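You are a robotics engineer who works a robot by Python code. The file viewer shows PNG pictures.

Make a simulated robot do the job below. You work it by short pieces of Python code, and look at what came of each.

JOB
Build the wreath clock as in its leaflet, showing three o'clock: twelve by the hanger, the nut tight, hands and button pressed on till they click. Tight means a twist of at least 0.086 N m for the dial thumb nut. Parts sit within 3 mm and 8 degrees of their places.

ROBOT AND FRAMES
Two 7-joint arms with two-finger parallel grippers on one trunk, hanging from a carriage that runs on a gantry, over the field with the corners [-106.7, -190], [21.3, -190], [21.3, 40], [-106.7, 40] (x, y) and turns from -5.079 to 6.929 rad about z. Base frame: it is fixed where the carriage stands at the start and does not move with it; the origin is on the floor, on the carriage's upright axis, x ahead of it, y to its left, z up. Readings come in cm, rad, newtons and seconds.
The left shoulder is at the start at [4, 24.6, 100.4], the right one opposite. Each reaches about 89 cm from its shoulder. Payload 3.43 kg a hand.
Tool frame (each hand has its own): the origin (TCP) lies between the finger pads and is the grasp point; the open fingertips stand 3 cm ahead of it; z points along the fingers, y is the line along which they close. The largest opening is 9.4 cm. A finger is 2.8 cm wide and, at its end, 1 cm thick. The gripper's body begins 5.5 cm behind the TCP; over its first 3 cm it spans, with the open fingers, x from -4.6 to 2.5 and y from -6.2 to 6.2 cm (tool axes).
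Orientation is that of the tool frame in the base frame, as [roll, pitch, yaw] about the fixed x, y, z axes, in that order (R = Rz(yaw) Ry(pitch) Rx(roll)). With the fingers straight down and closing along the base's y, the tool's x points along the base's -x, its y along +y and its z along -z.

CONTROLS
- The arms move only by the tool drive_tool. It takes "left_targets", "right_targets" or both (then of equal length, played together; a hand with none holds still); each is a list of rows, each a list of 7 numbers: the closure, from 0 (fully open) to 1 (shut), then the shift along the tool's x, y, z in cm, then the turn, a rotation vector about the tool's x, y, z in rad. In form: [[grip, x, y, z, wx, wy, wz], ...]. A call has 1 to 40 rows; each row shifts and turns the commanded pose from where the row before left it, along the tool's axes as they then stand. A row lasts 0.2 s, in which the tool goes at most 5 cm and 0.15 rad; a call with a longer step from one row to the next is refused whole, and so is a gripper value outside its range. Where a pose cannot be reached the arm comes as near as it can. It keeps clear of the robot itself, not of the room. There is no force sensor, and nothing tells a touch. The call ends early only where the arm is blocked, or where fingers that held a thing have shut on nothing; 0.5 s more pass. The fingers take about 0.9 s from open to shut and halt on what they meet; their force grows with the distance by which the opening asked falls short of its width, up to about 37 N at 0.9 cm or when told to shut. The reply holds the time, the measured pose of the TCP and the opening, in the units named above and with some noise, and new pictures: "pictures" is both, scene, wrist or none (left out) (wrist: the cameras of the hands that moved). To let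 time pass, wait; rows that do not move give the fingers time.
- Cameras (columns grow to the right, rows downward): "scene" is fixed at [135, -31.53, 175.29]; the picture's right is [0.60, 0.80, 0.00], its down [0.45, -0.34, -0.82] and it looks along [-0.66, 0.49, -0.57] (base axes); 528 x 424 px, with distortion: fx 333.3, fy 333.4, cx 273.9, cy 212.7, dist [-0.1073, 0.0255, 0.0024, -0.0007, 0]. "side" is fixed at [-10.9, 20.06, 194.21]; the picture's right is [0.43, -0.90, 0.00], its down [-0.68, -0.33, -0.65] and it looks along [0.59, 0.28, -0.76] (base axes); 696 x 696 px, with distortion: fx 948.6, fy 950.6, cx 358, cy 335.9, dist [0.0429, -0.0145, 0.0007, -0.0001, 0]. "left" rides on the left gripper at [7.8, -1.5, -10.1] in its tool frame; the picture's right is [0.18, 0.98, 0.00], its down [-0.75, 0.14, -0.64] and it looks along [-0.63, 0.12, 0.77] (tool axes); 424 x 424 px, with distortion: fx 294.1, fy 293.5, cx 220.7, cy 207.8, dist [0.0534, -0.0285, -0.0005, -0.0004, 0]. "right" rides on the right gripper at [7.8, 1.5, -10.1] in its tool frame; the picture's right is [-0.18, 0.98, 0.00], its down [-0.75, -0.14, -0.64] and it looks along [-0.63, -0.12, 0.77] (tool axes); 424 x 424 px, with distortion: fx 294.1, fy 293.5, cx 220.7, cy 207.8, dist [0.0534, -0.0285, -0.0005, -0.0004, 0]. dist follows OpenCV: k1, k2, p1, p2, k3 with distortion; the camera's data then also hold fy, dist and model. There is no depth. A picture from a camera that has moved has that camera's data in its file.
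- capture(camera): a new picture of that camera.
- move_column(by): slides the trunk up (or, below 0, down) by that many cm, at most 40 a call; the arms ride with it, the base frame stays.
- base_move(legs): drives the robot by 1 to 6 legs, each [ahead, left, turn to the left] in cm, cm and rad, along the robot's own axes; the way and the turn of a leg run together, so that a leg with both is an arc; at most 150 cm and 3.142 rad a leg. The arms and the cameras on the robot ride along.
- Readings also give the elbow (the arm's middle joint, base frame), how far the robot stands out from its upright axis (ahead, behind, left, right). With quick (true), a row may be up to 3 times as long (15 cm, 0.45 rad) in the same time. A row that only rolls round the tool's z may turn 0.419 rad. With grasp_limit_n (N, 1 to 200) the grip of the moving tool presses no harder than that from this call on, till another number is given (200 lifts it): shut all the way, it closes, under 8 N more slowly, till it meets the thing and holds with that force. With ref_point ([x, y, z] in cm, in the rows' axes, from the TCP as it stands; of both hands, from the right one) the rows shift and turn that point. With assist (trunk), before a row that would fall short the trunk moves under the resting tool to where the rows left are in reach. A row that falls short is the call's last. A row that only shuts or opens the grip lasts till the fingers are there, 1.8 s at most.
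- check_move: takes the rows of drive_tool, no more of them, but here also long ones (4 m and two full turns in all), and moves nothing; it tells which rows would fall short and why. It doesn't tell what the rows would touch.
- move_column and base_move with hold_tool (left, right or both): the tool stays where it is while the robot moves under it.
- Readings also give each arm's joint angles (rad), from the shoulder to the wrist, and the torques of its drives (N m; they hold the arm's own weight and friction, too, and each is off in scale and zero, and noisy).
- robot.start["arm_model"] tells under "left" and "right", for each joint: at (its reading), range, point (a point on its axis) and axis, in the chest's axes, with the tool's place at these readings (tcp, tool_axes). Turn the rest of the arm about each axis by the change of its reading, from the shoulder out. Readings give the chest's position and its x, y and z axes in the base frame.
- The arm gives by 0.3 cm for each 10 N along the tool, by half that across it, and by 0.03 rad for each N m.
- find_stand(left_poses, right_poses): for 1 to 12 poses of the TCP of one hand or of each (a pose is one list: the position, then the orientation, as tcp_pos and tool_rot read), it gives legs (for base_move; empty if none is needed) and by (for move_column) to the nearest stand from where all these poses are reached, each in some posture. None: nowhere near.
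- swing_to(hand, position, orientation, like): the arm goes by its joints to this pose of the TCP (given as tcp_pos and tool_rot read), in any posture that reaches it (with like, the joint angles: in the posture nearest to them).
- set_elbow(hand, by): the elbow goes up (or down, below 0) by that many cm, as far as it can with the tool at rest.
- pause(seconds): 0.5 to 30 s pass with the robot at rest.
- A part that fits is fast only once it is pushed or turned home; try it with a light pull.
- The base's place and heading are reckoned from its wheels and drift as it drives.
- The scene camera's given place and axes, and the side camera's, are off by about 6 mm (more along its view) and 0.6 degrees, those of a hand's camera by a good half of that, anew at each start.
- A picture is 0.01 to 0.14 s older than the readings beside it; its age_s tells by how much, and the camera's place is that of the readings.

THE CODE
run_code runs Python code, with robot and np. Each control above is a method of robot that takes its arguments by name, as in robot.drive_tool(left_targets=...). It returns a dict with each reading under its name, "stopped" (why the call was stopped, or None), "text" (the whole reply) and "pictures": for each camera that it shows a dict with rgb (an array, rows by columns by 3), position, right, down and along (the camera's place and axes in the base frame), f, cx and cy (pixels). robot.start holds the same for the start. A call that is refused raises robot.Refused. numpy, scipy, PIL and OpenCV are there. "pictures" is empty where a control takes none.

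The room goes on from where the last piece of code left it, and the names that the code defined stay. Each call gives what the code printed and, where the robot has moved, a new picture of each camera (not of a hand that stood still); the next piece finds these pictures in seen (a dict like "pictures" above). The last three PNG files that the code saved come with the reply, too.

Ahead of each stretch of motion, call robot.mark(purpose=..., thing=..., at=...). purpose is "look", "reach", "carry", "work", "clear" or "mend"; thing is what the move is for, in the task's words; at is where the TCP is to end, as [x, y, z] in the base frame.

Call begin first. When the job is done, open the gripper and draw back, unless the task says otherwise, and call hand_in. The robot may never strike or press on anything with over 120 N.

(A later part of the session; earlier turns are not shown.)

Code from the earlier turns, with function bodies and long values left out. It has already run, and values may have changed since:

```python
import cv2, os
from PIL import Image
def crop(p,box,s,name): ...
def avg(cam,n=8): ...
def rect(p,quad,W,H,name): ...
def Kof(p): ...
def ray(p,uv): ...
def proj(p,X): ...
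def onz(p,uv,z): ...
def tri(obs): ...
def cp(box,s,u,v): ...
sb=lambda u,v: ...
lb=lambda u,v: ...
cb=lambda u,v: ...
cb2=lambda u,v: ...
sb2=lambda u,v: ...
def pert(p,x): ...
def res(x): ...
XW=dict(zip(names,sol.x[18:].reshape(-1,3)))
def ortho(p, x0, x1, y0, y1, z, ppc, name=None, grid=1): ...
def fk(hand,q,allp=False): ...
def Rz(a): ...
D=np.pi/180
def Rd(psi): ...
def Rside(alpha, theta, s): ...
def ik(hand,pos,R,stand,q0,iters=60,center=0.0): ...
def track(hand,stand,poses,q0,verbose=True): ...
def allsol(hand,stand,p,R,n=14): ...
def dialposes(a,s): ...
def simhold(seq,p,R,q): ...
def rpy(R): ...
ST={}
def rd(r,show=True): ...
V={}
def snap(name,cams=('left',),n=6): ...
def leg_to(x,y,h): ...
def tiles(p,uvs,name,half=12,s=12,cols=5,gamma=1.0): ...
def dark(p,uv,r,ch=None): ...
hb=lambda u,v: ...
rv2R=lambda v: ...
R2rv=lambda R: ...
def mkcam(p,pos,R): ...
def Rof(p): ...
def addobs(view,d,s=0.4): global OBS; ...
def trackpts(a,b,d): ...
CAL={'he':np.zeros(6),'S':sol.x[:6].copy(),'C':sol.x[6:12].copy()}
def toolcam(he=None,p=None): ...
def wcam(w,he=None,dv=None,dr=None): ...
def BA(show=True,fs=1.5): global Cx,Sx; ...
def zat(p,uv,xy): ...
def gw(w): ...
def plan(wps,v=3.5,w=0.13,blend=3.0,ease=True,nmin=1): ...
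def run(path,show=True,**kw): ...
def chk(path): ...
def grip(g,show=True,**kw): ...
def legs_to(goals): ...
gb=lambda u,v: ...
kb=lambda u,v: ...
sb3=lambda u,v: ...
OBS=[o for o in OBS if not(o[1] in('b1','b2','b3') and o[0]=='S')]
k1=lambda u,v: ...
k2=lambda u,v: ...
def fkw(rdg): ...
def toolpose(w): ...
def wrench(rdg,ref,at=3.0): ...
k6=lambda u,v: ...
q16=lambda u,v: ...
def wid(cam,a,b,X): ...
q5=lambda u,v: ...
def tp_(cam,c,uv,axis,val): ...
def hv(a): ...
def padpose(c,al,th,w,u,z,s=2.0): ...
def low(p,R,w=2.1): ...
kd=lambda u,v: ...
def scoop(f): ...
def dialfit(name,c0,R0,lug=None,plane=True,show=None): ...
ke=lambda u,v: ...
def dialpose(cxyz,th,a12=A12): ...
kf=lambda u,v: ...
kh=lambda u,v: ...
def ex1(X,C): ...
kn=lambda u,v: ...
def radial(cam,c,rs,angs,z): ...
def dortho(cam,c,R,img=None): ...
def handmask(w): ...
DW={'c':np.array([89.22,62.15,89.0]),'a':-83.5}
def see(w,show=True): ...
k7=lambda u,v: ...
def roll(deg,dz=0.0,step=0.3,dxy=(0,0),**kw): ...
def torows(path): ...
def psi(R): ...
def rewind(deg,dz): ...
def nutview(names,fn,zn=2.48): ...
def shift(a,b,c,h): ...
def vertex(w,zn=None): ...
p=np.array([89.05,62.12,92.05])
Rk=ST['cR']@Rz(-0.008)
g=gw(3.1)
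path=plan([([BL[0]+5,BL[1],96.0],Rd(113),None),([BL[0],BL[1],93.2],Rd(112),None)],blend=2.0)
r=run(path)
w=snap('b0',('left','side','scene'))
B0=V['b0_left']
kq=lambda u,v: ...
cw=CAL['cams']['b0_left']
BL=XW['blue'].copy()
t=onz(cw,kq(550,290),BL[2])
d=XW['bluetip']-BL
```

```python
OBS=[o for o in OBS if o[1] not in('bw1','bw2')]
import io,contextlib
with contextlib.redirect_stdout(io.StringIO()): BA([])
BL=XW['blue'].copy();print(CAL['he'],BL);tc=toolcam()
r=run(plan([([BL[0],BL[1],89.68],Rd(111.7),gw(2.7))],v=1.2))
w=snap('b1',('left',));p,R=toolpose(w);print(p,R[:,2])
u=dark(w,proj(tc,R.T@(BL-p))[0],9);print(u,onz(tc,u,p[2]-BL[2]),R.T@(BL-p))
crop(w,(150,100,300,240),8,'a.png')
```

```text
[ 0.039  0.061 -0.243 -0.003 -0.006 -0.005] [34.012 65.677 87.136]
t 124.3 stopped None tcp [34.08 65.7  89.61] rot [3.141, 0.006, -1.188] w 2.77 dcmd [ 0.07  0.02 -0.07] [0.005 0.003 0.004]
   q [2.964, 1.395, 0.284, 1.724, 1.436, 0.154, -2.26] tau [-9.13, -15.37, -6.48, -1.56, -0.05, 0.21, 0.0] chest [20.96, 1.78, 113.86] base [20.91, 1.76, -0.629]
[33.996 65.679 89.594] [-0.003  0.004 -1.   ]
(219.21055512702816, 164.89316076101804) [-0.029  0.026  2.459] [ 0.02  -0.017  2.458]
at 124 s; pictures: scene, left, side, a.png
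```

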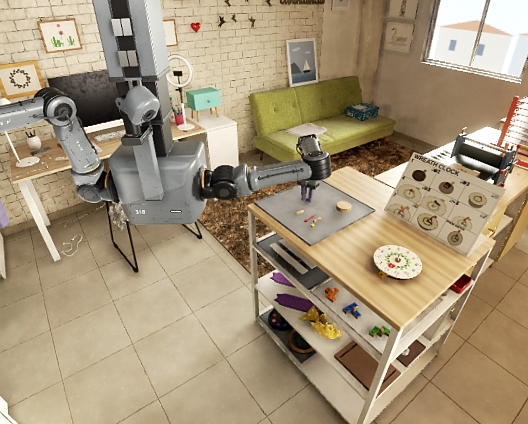

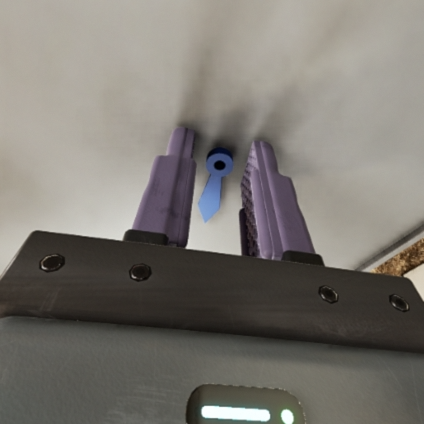

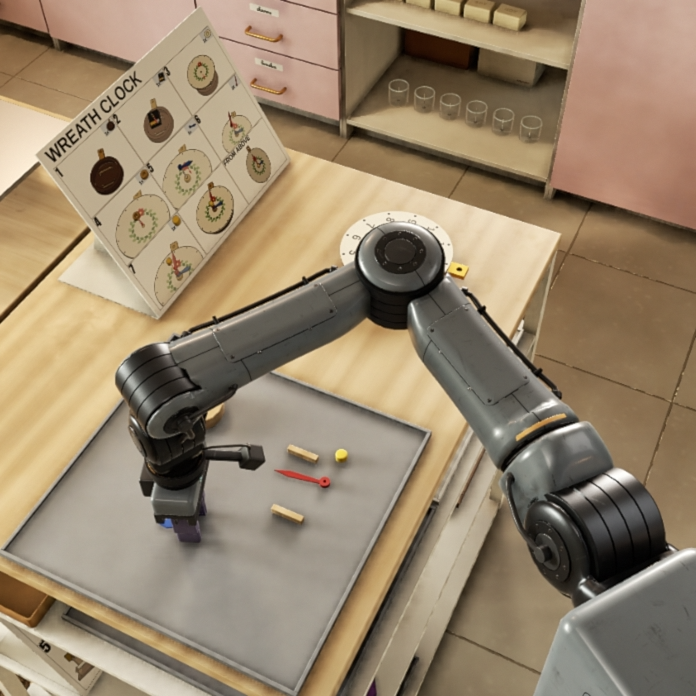

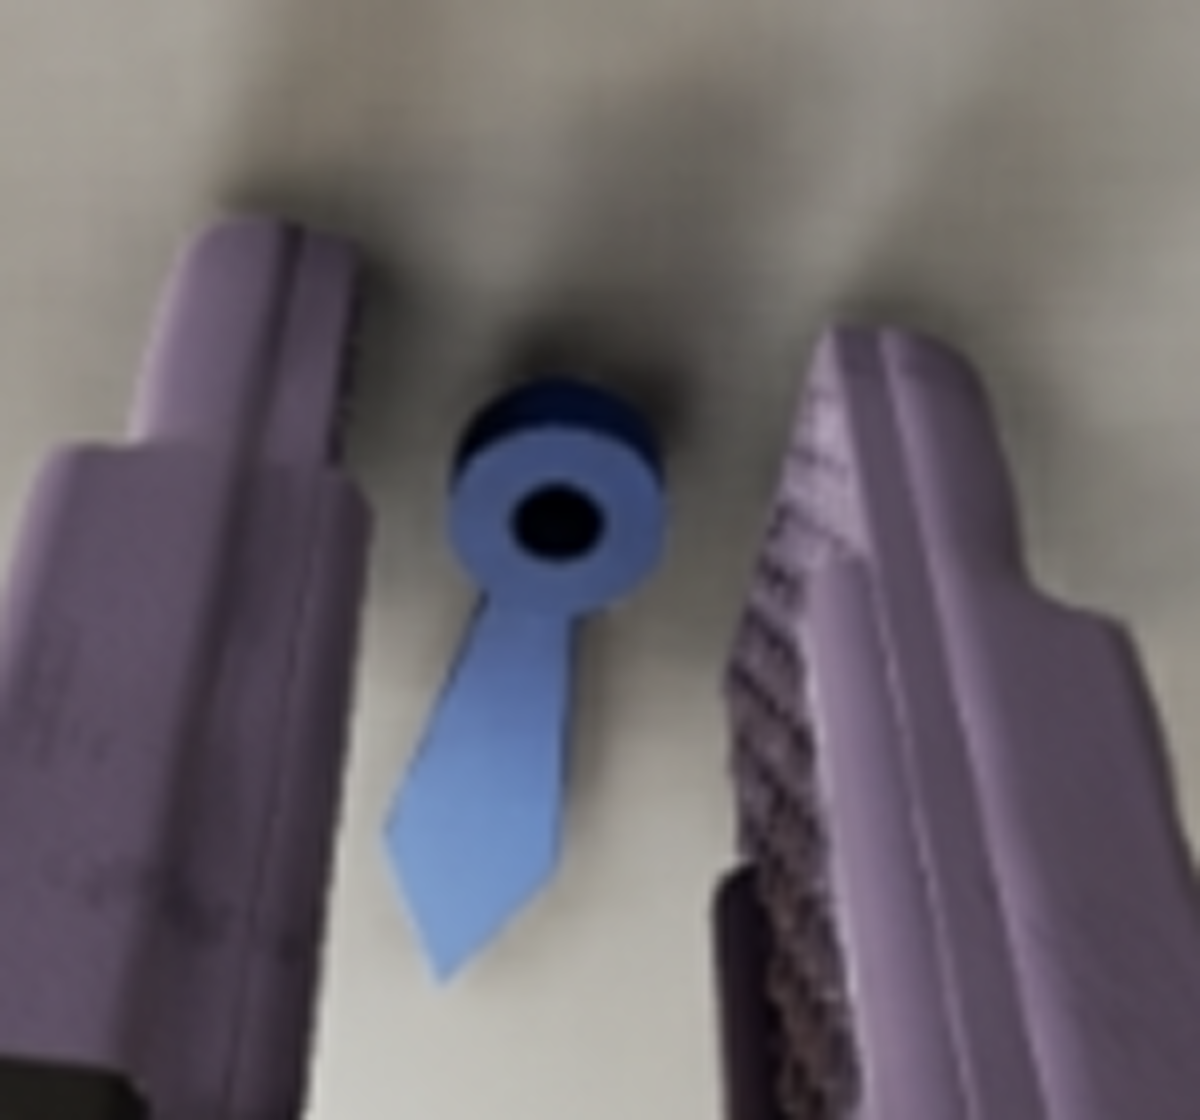

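```python
r=grip(1.0,grasp_limit_n=25);w=snap('b2',('left',))
u=dark(w,u,9);print(u,onz(tc,u,2.46))
SH=DW['c'][:2].copy();P3=DW['a']-90
path=plan([([BL[0]+0.3,BL[1],91.5],None,None),([BL[0]+5,BL[1],96.0],None,None),([SH[0]-6,SH[1],97.2],Rd(P3),None),([SH[0],SH[1],96.6],None,None)],blend=1.5);t=chk(path)
if 1.1<r['left_width']<1.6 and 'every' in t:
    robot.mark(purpose='carry',thing='hour hand (blue)',at=[float(SH[0]),float(SH[1]),93.3])
    r=run(path);print(r['left_elbow'])
    w=snap('b3',('left','side'));o=see(w);crop(w,(160,95,280,235),9,'a.png')
```

```text
t 125.5 stopped None tcp [34.1  65.71 89.62] rot [-3.141, 0.005, -1.196] w 1.3 dcmd [ 0.09  0.03 -0.06] [ 0.005  0.001 -0.004]
   q [2.962, 1.395, 0.286, 1.724, 1.438, 0.154, -2.271] tau [-9.43, -15.7, -6.09, -0.99, -0.08, 0.23, -0.01] chest [20.97, 1.78, 113.86] base [20.91, 1.76, -0.629]
(218.42185885417214, 164.97074276690168) [-0.042 -0.012  2.46 ]
check: 19 every row is in reach
t 129.7 stopped None tcp [89.05 62.09 96.46] rot [3.14, -0.003, 0.049] w 1.3 dcmd [ 0.06 -0.04 -0.14] [-0.001 -0.003 -0.001]
   q [2.59, 1.08, 1.923, 0.763, 0.628, 1.161, -0.143] tau [7.73, -18.39, 0.41, -7.94, 0.04, 0.16, -0.02] chest [20.97, 1.78, 113.82] base [20.91, 1.76, -0.629]
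[63.08, 40.07, 124.53]
see: n 43 rms 0.19 axis at fingertips [0.032 0.015] h 7.487 dial world [89.022 62.073 88.938] 12 at -87.05 tilt [-0.001  0.001]
at 130 s; pictures: scene, left, side, a.png
```

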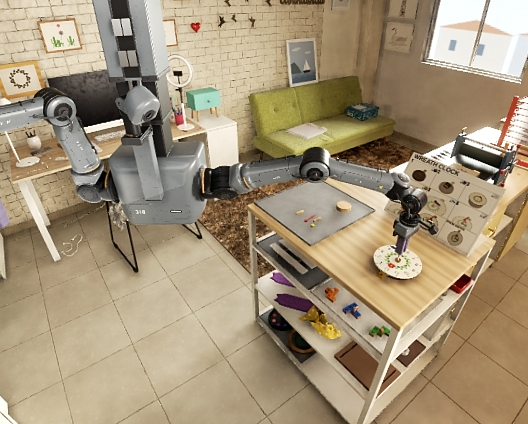

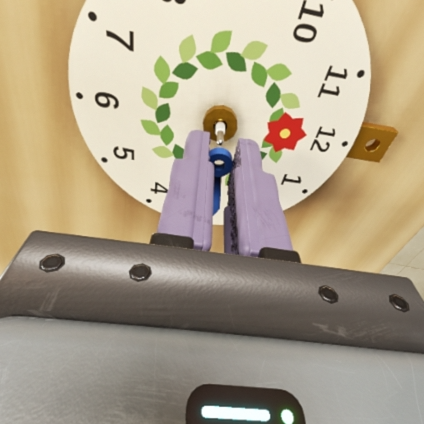

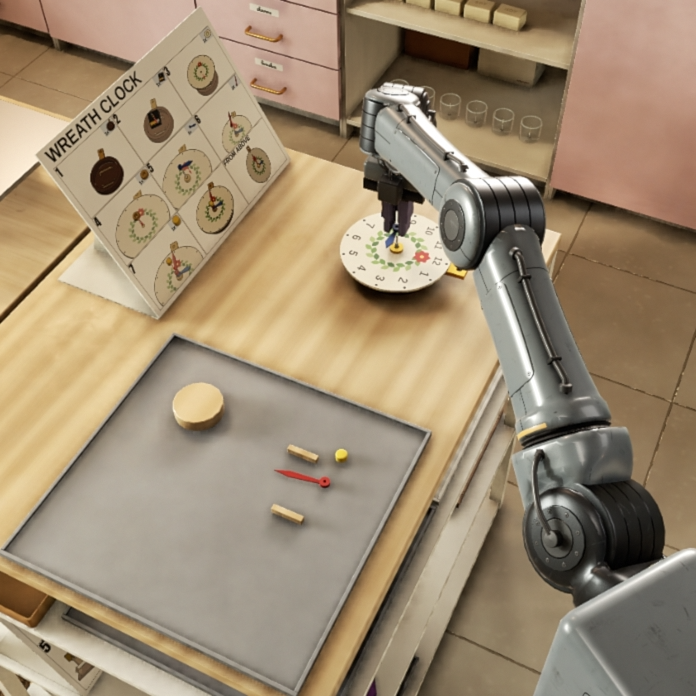

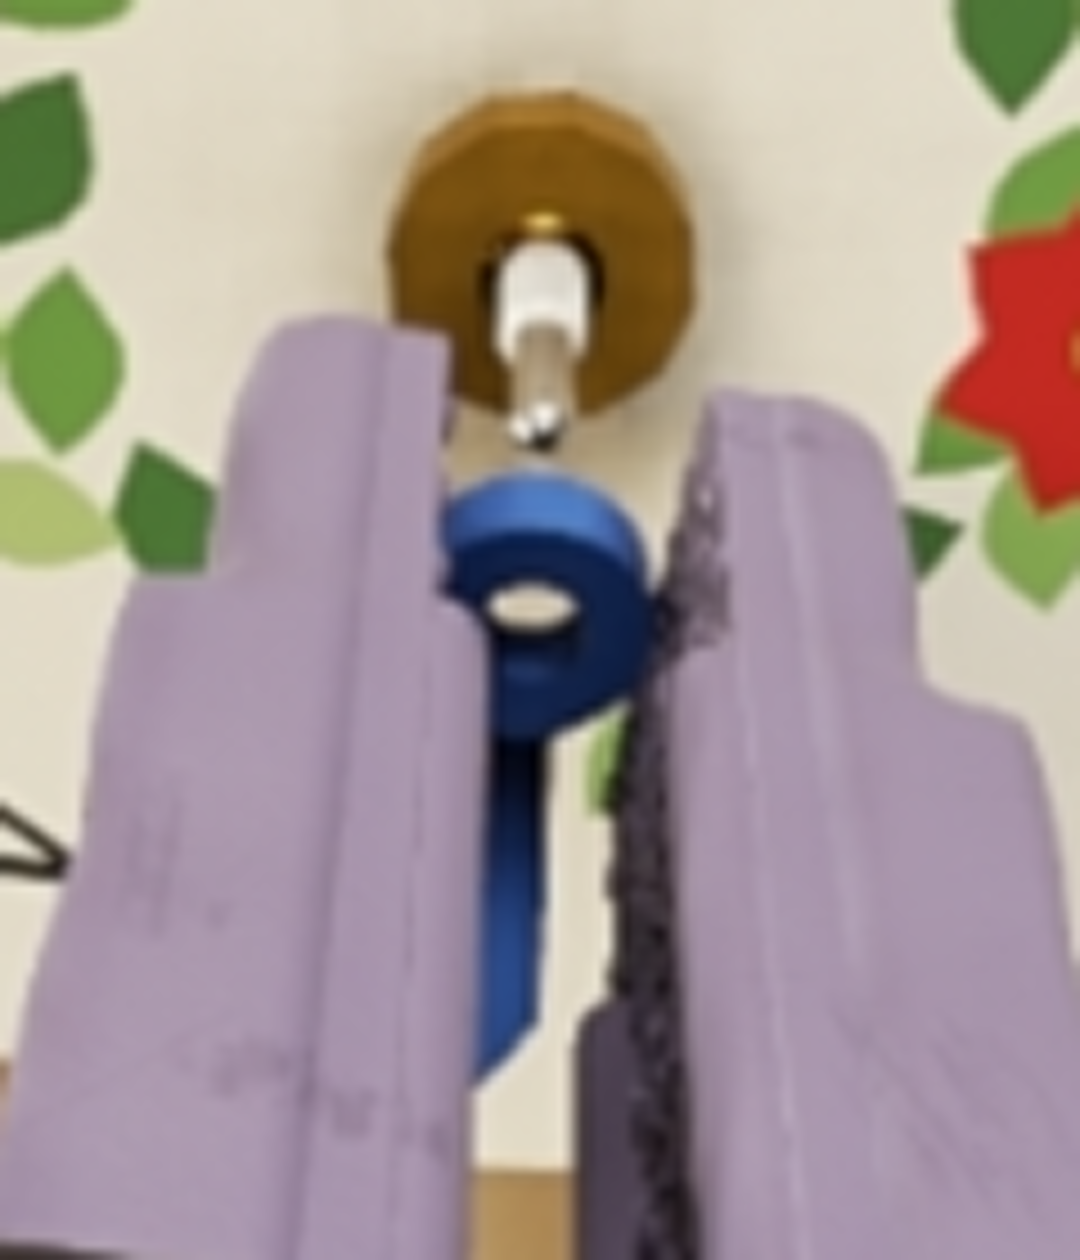

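```python
k9=lambda u,v:cp((160,95),9,u,v);B3=V['b3_left']
T=onz(tc,k9(538,425),o['h']-2.75);Nn=onz(tc,k9(543,272),o['h']-0.6);print('tip',T,'nut',Nn,'hub',onz(tc,k9(531,630),2.46))
bt=onz(tc,cp((150,100),8,442,990),2.85);print('blade dir in tool',bt,np.arctan2(bt[1]-0.026,-bt[0]-0.03)/D)
sh=(T[:2]+Nn[:2]+o['ax3'][:2])/3;e=sh-[-0.04,-0.01];print(e)
d=ST['cR']@np.r_[e,0];xy=(ST['cp']+d)[:2];z0=ST['cp'][2]-o['h']
r=run(plan([(np.r_[xy,z0+6.4],None,None),(np.r_[xy,z0+4.85],None,None)],v=0.7,blend=0.1))
w=snap('b4',('left',));o=see(w);print(wrench(w['rd'],B3['rd']));crop(w,(185,125,255,200),15,'a.png')
```

```text
tip [0.063 0.012 4.737] nut [0.093 0.038 6.887] hub [-0.017 -0.01   2.46 ]
blade dir in tool [-4.566 -0.019  2.85 ] -0.5687500170312303
[0.103 0.032]
t 131.4 stopped None tcp [89.12 62.01 93.9 ] rot [3.141, -0.002, 0.046] w 1.3 dcmd [ 0.03 -0.09 -0.06] [-0.    -0.002 -0.004]
   q [2.525, 1.108, 1.97, 0.757, 0.618, 1.122, -0.152] tau [7.6, -17.02, 0.77, -7.85, -0.12, 0.18, 0.01] chest [20.97, 1.78, 113.81] base [20.91, 1.76, -0.629]
see: n 40 rms 0.23 axis at fingertips [-0.085  0.009] h 4.958 dial world [89.064 62.054 88.909] 12 at -87.11 tilt [-0.001  0.001]
[ 0.076 -0.68   1.251]
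at 131 s; pictures: scene, left, side, a.png
```

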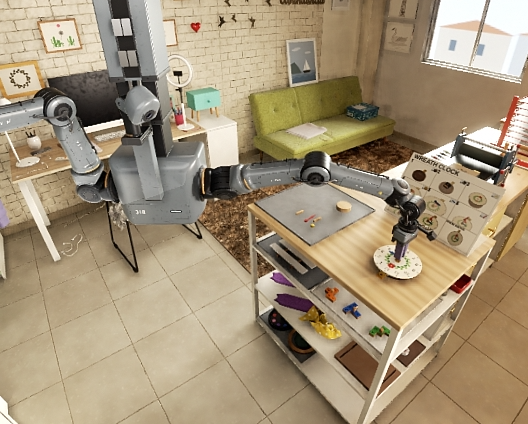

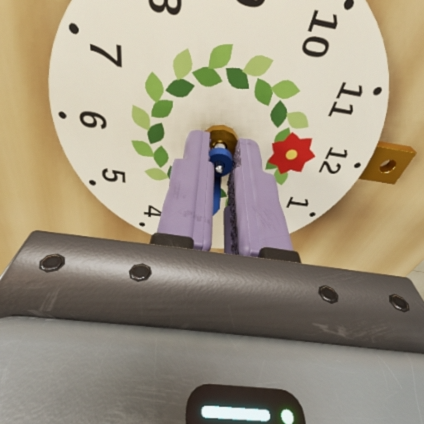

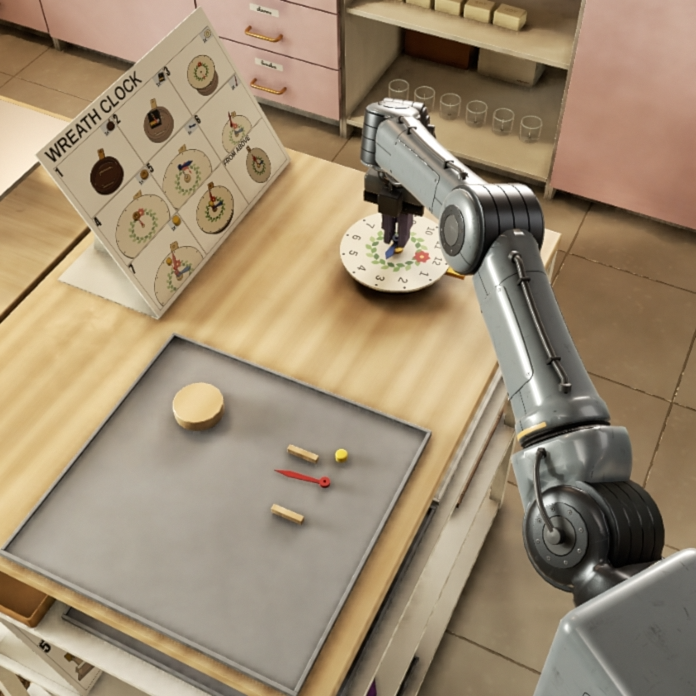

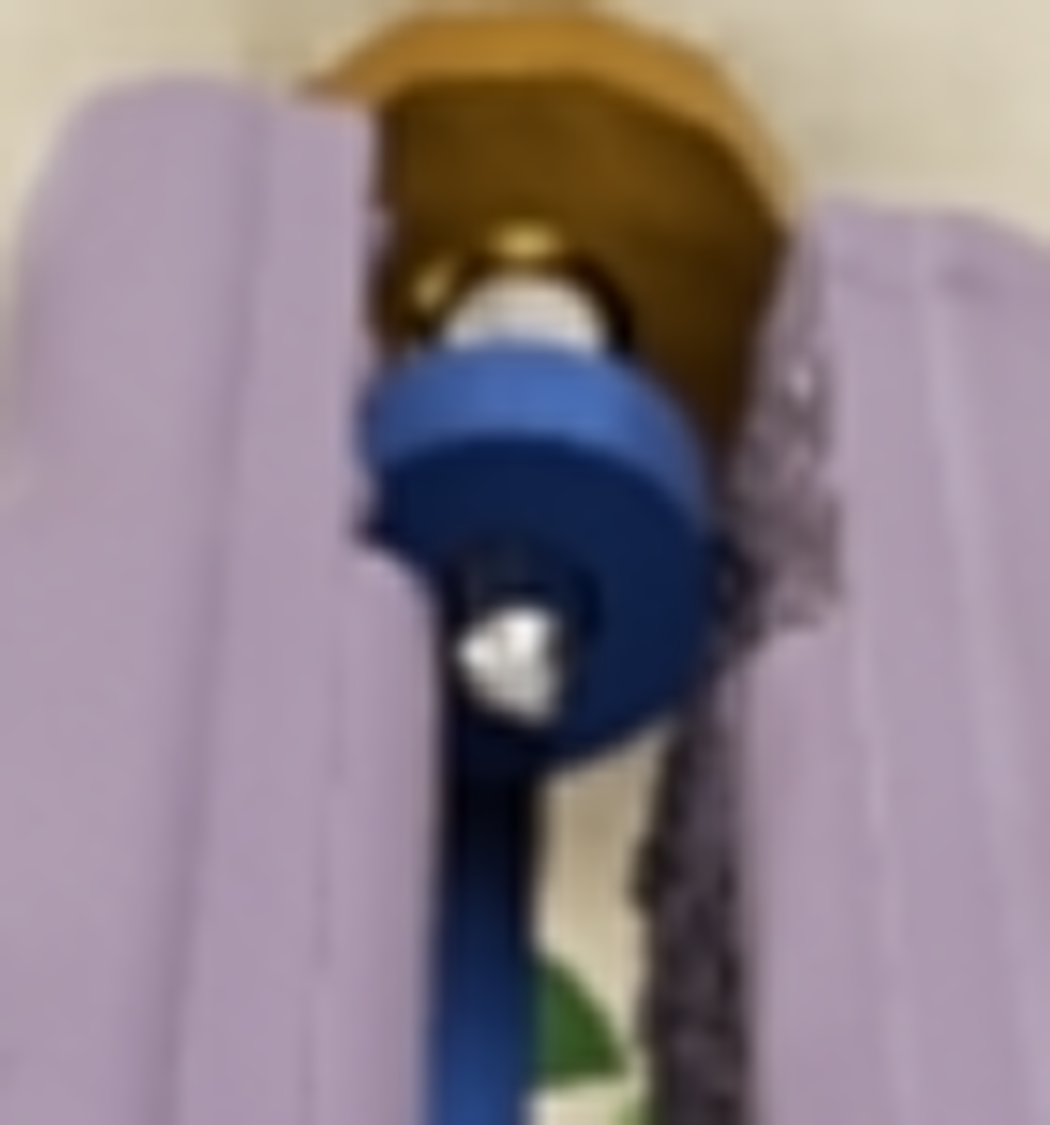

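```python
k15=lambda u,v:cp((185,125),15,u,v);B4=V['b4_left']
T=onz(tc,k15(511,660),o['h']-2.75);print(T)
def strip(names,fn,box=(195,135,245,215),s=7,gamma=0.7):
    T=[]
    for n in names:
        im=V[n+'_left']['f32'][box[1]:box[3],box[0]:box[2]];t=(255*(np.clip(cv2.resize(im,None,fx=s,fy=s,interpolation=cv2.INTER_CUBIC),0,255)/255)**gamma).astype(np.uint8);cv2.putText(t,n,(5,20),0,0.7,(255,0,255),2);T.append(t)
    Image.fromarray(np.hstack(T)).save(fn)
def press(n,dz,ref,dt=(0,0),v=0.25,**kw):
    r=run(plan([(ST['cp']+ST['cR']@[dt[0],dt[1],dz],None,None)],v=v),show=False,**kw)
    w=snap(n,('left',),4);w['contact']=1;o=see(w,False);ho=ref['see']['h']-(ref['cp'][2]-ST['cp'][2])
    print(n,'t',r['t'],'stop',r['stopped'],'h %.3f aim %.3f lag %.3f'%(o['h'],ho,o['h']-ho),'axis',o['ax3'][:2],'F',wrench(w['rd'],ref['rd']).round(1),'w',r['left_width'],'dial',o['cw'],'%.1f'%o['a']);return o
robot.mark(purpose='work',thing='hour hand (blue)',at=[float(SH[0]),float(SH[1]),92.8])
o=press('b5',1.0,B4,dt=(-0.02,0),grasp_limit_n=200)
strip(['b4','b5'],'a.png',s=10)
```

```text
[-0.091  0.007  2.208]
b5 t 133.0 stop None h 4.034 aim 3.958 lag 0.075 axis [-0.087 -0.002] F [ 0.2 -0.1  0.5] w 1.3 dial [89.03  62.09  88.901] -87.1
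at 133 s; pictures: scene, left, side, a.png
```

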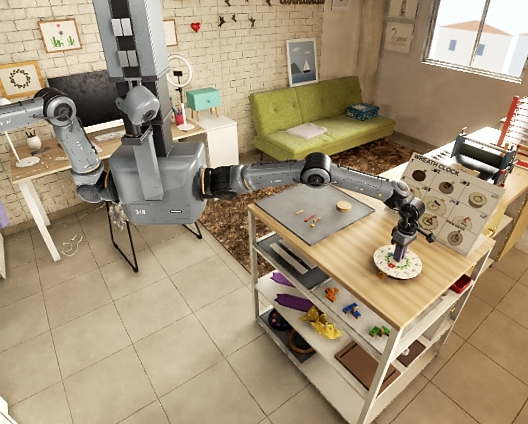

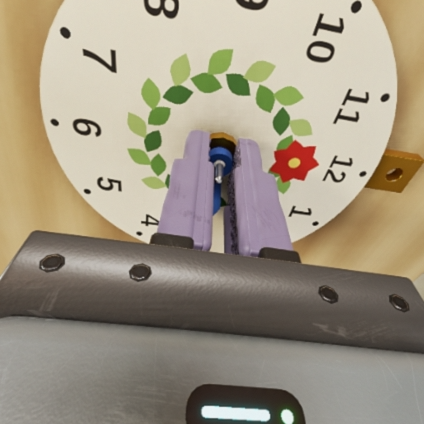

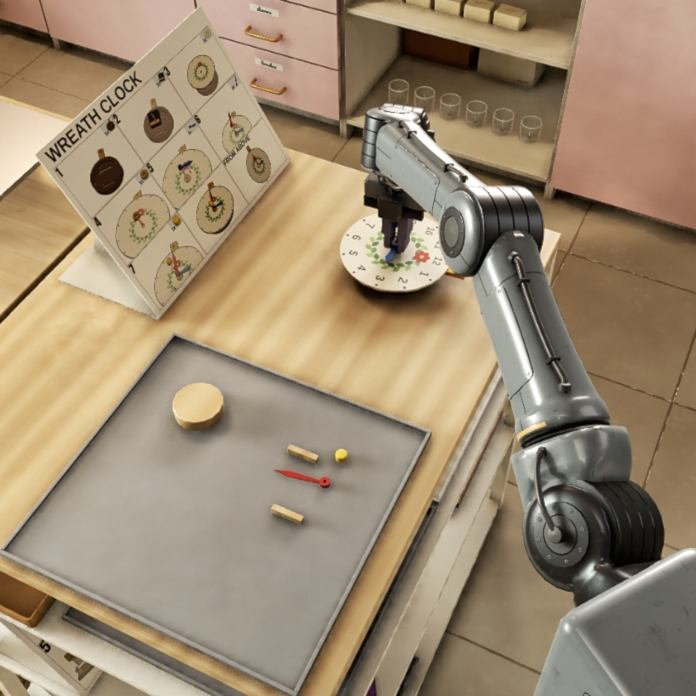

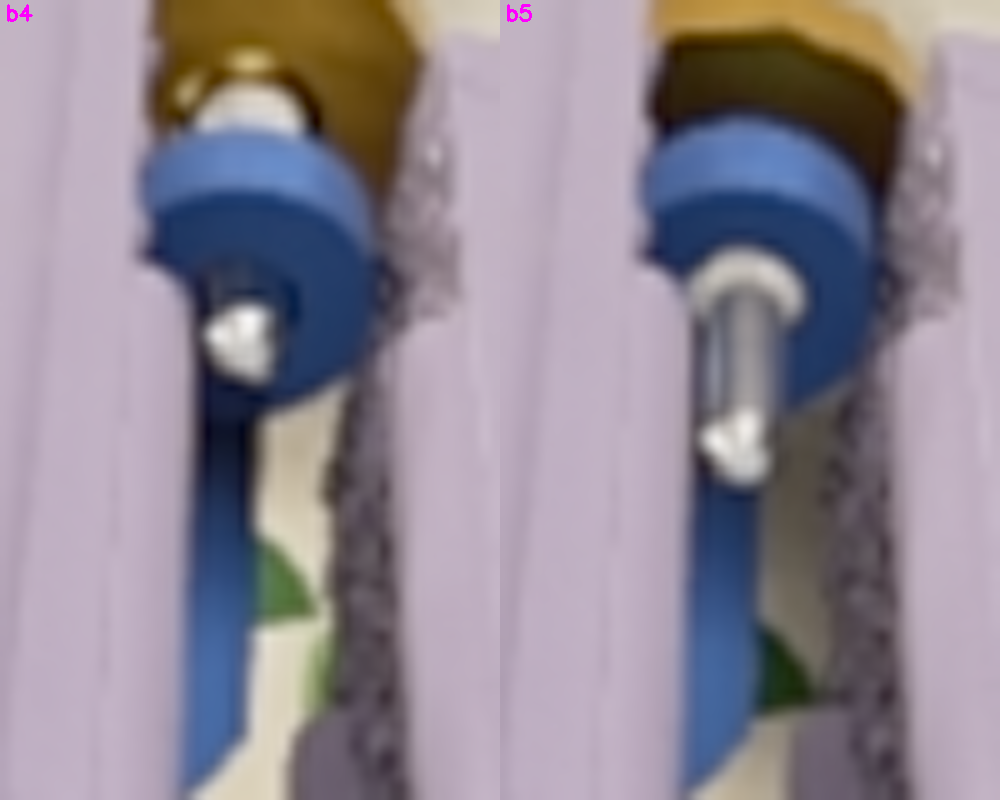

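```python
o=press('b6',0.4,B4)
o=press('b7',0.35,B4)
strip(['b5','b6','b7'],'a.png',s=9)
```

```text
b6 t 133.6 stop None h 3.938 aim 3.558 lag 0.380 axis [-0.08  -0.026] F [-2.2 -1.   6.4] w 1.3 dial [89.038 62.117 88.892] -87.0
b7 t 134.3 stop None h 3.936 aim 3.208 lag 0.728 axis [-0.083 -0.025] F [-4.3 -2.  12.3] w 1.3 dial [89.069 62.117 88.89 ] -87.0
at 134 s; pictures: scene, side, a.png
```

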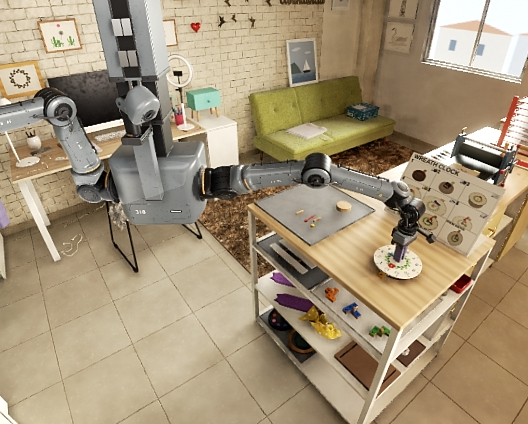

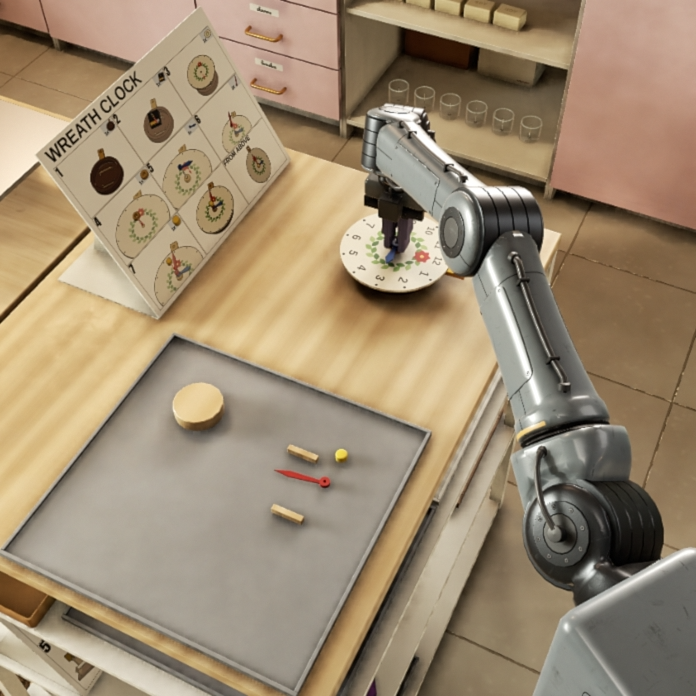

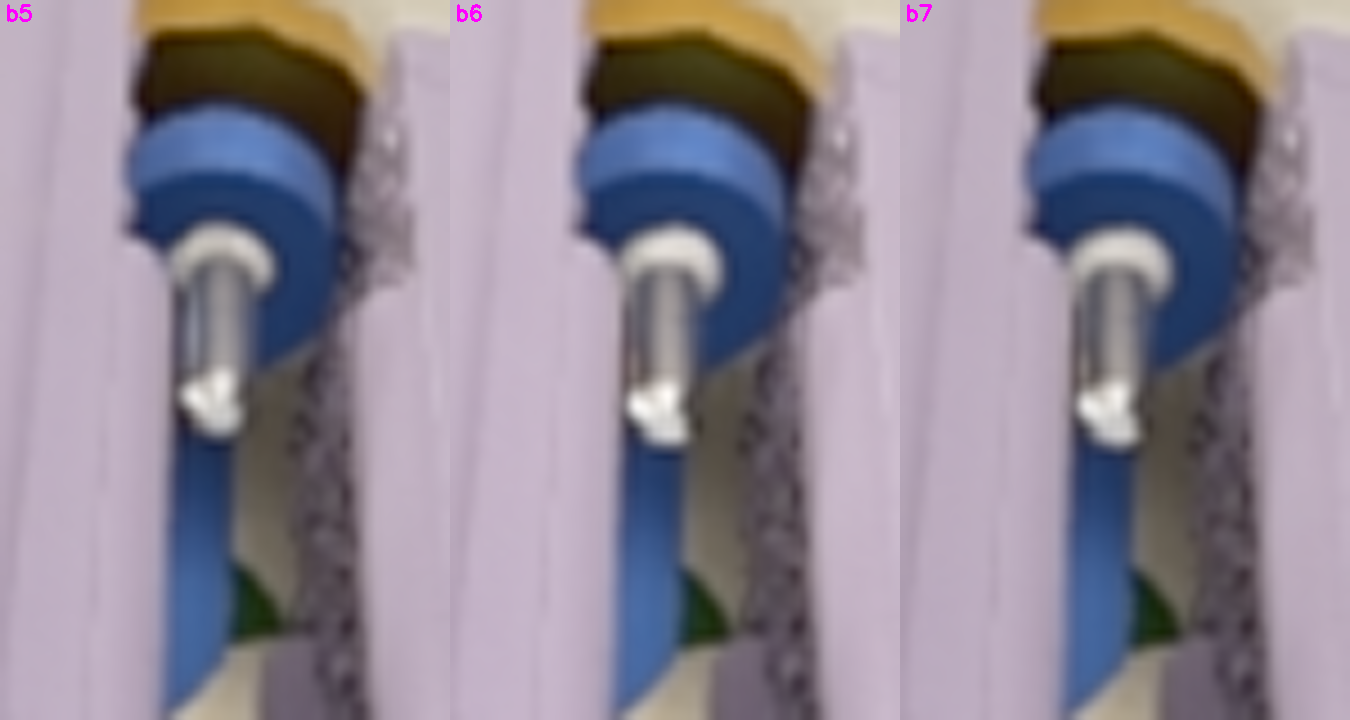

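```python
o=press('b8',-1.0,B4,v=0.35)
print(toolpose(V['b8_left'])[0],toolpose(V['b7_left'])[0])
strip(['b5','b7','b8'],'a.png',s=9)
```

```text
b8 t 135.6 stop None h 3.936 aim 4.208 lag -0.272 axis [-0.08  -0.027] F [ 0.6  0.8 -3.1] w 1.3 dial [89.055 62.004 89.133] -86.8
[89.128 61.985 93.07 ] [89.164 62.105 92.827]
at 136 s; pictures: scene, side, a.png
```

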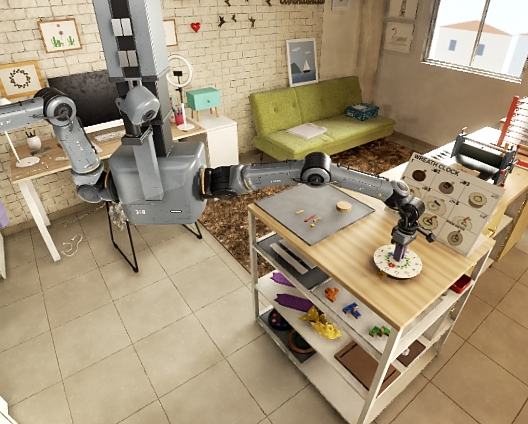

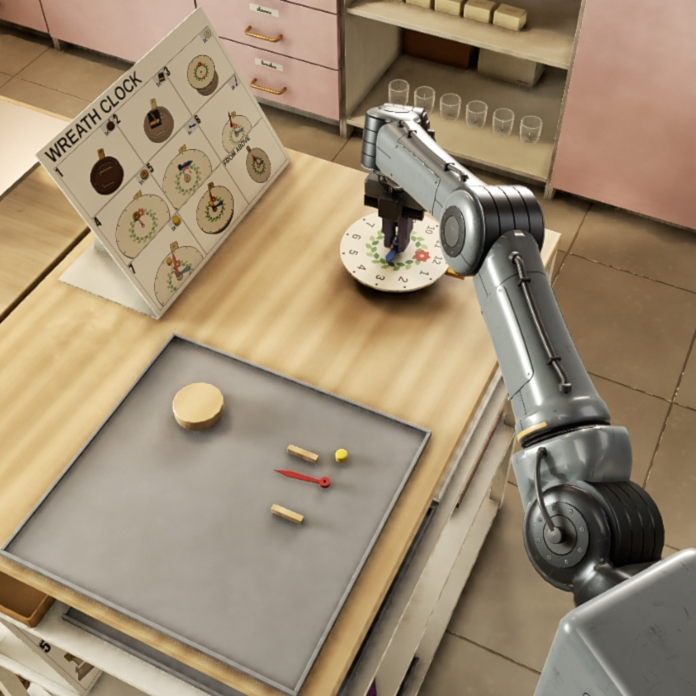

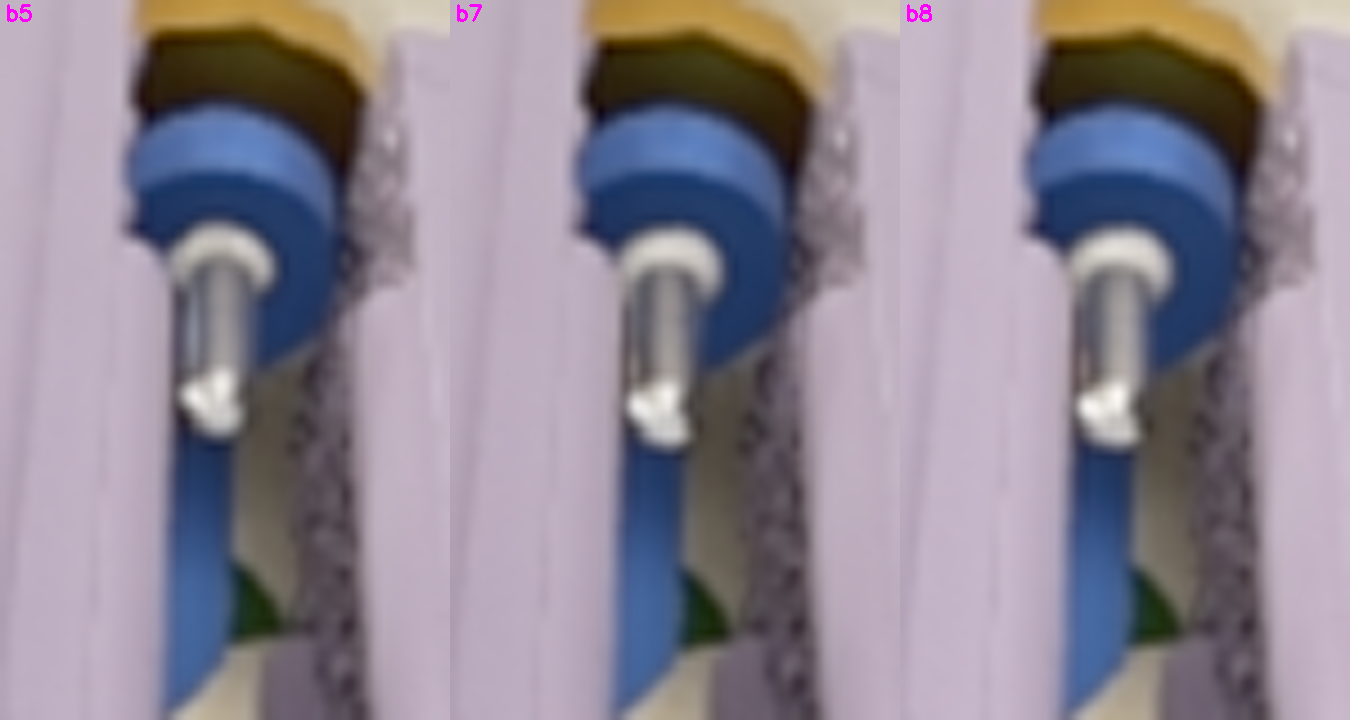

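```python
robot.mark(purpose='clear',thing='hour hand (blue)',at=[float(SH[0]),float(SH[1]),96.5])
p=ST['cp']+[0,0.03,-0.36];Rk=ST['cR'];g=gw(2.4)
r=run([((p+ST['cp'])/2,Rk,1.0),(p,Rk,1.0),(p,Rk,g)])
assert r['left_width']>2.0
r=run(plan([(np.r_[p[:2],96.5],None,None)],v=1.8))
w=snap('v1',('left','side'));o=see(w);crop(w,(120,30,424,240),4,'a.png')
RD=XW['red'].copy()
path=plan([([RD[0]+5,RD[1]+1,96.0],Rd(101),None),([RD[0],RD[1],92.8],Rd(98.1),None)],blend=2.0);t=chk(path)
if 'every' in t:
    robot.mark(purpose='reach',thing='minute hand (red)',at=[float(RD[0]),float(RD[1]),89.7])
    r=run(path);w=snap('r0',('left','side','scene'));crop(w,(130,90,310,250),7,'b.png');crop(V['r0_side'],(325,185,485,305),8,'c.png')
```

```text
t 136.7 stopped None tcp [89.12 62.16 92.82] rot [3.139, -0.001, 0.047] w 2.4 dcmd [ 0.05  0.03 -0.03] [-0.003 -0.001 -0.003]
   q [2.498, 1.117, 1.988, 0.763, 0.614, 1.103, -0.154] tau [8.0, -17.1, 0.39, -7.49, 0.0, 0.12, -0.03] chest [20.97, 1.78, 113.81] base [20.91, 1.76, -0.629]
t 137.8 stopped None tcp [89.2  62.04 96.34] rot [3.141, -0.003, 0.048] w 2.4 dcmd [ 0.13 -0.09 -0.16] [-0.    -0.003 -0.002]
   q [2.585, 1.08, 1.929, 0.761, 0.627, 1.159, -0.143] tau [7.26, -17.74, 0.98, -8.18, -0.06, 0.26, 0.04] chest [20.97, 1.78, 113.81] base [20.91, 1.76, -0.629]
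see: n 38 rms 0.21 axis at fingertips [-0.098 -0.042] h 7.406 dial world [89.091 62.089 88.871] 12 at -86.86 tilt [-0.001  0.   ]
check: 15 every row is in reach
t 141.3 stopped None tcp [46.97 53.22 92.87] rot [-3.139, 0.001, -1.424] w 2.4 dcmd [ 0.11 -0.04  0.07] [ 0.001 -0.002  0.005]
   q [2.316, 0.846, 1.094, 2.239, 1.178, 0.284, -2.491] tau [0.78, -8.78, -4.47, -2.45, -0.07, 0.16, 0.0] chest [20.97, 1.78, 113.86] base [20.91, 1.76, -0.629]
at 141 s; pictures: scene, left, side, a.png, b.png, c.png
```

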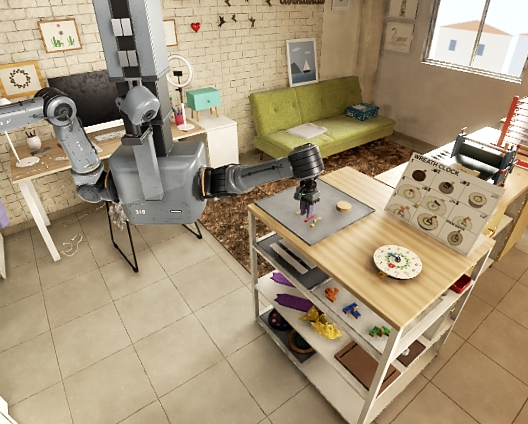

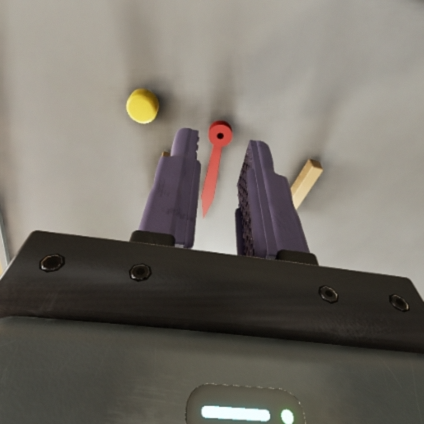

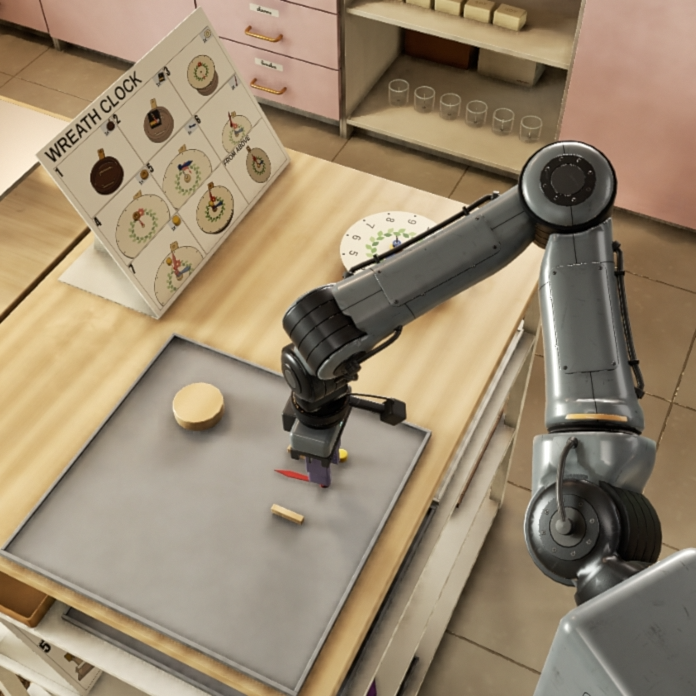

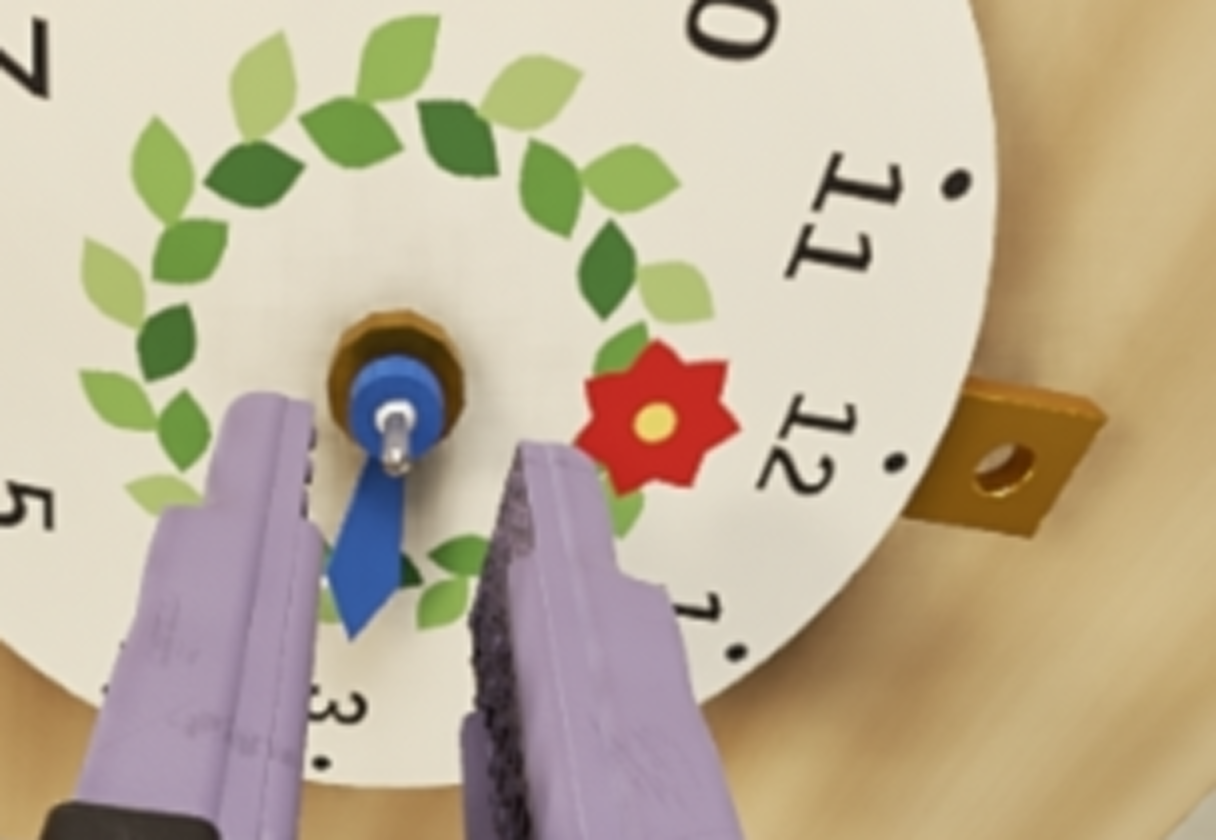

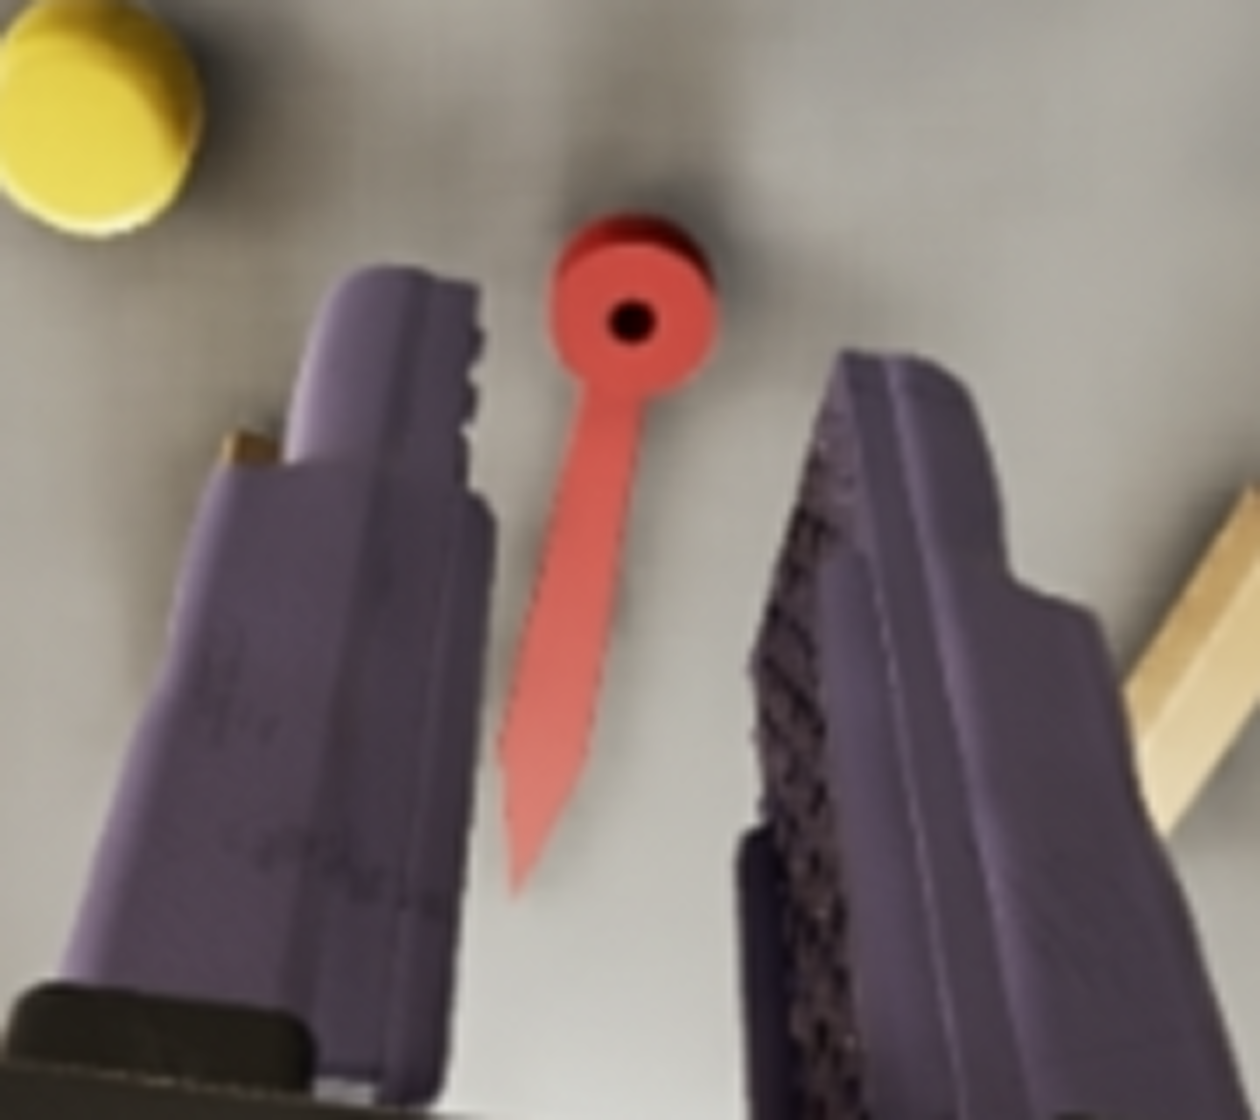

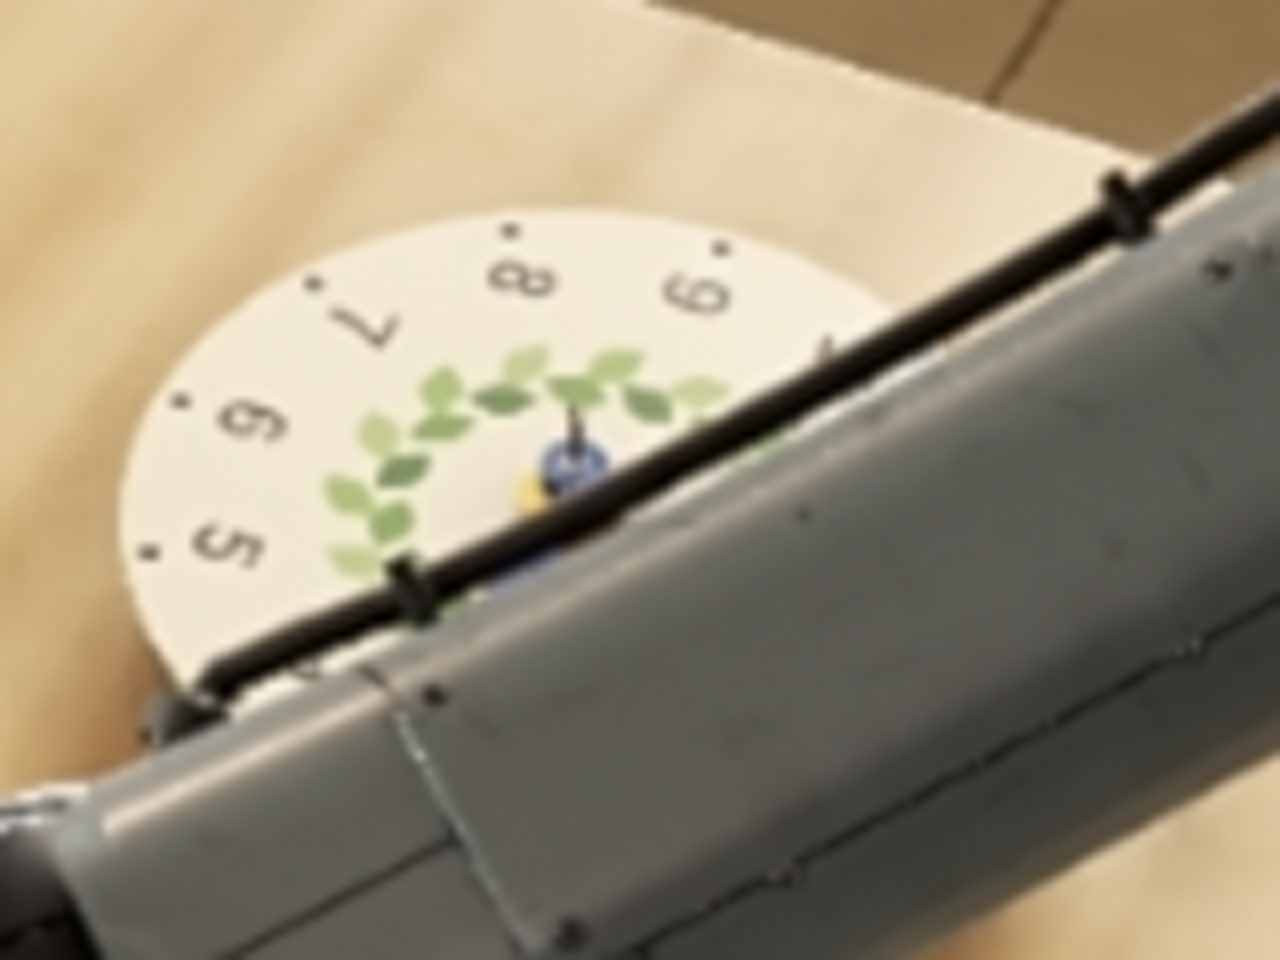

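```python
R0_=V['r0_left'];kr=lambda u,v:cp((130,90),7,u,v)
addobs('r0_left',{'red':dark(R0_,kr(632,321),6),'redtip':kr(513,905),'btn':kr(82,135)});addobs('n0_left',{'btn':cp((280,125),12,655,890)},0.6)
he0=CAL['he'].copy()
with contextlib.redirect_stdout(io.StringIO()): BA([])
RD=XW['red'].copy();d=XW['redtip']-RD;print(CAL['he'],RD,XW['redtip'],np.arctan2(d[1],d[0])/D,XW['btn']);tc=toolcam()
cw=CAL['cams']['r0_left'];print(cw['TP']-ST['cp'],onz(cw,kr(235,433),86.56))
r=run(plan([([RD[0]-0.03,RD[1],89.7],None,None)],v=1.1))
w=snap('r1',('left',));p,R=toolpose(w);print(p,R[:,2])
u=dark(w,proj(tc,R.T@(RD-p))[0],7);print(u,onz(tc,u,p[2]-RD[2]),R.T@(RD-p))
crop(w,(150,110,300,260),8,'a.png')
```

```text
[ 0.039  0.058 -0.249 -0.003 -0.006 -0.005] [46.863 53.267 87.201] [45.755 60.36  86.73 ] 98.87794493242971 [51.426 53.1   87.484]
[0.041 0.016 0.015] [49.79  55.804 86.56 ]
t 142.6 stopped None tcp [46.9  53.12 89.75] rot [-3.141, -0.001, -1.432] w 2.4 dcmd [ 0.07 -0.15  0.05] [-0.001 -0.001 -0.003]
   q [2.314, 0.89, 1.182, 2.232, 1.122, 0.209, -2.499] tau [1.31, -7.9, -4.64, -2.04, -0.15, 0.16, -0.06] chest [20.97, 1.78, 113.86] base [20.91, 1.76, -0.629]
[46.872 53.236 89.695] [ 0.001 -0.001 -1.   ]
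(219.38518658844538, 163.98569242018266) [0.002 0.028 2.494] [-0.033  0.008  2.494]
at 143 s; pictures: scene, left, side, a.png
```

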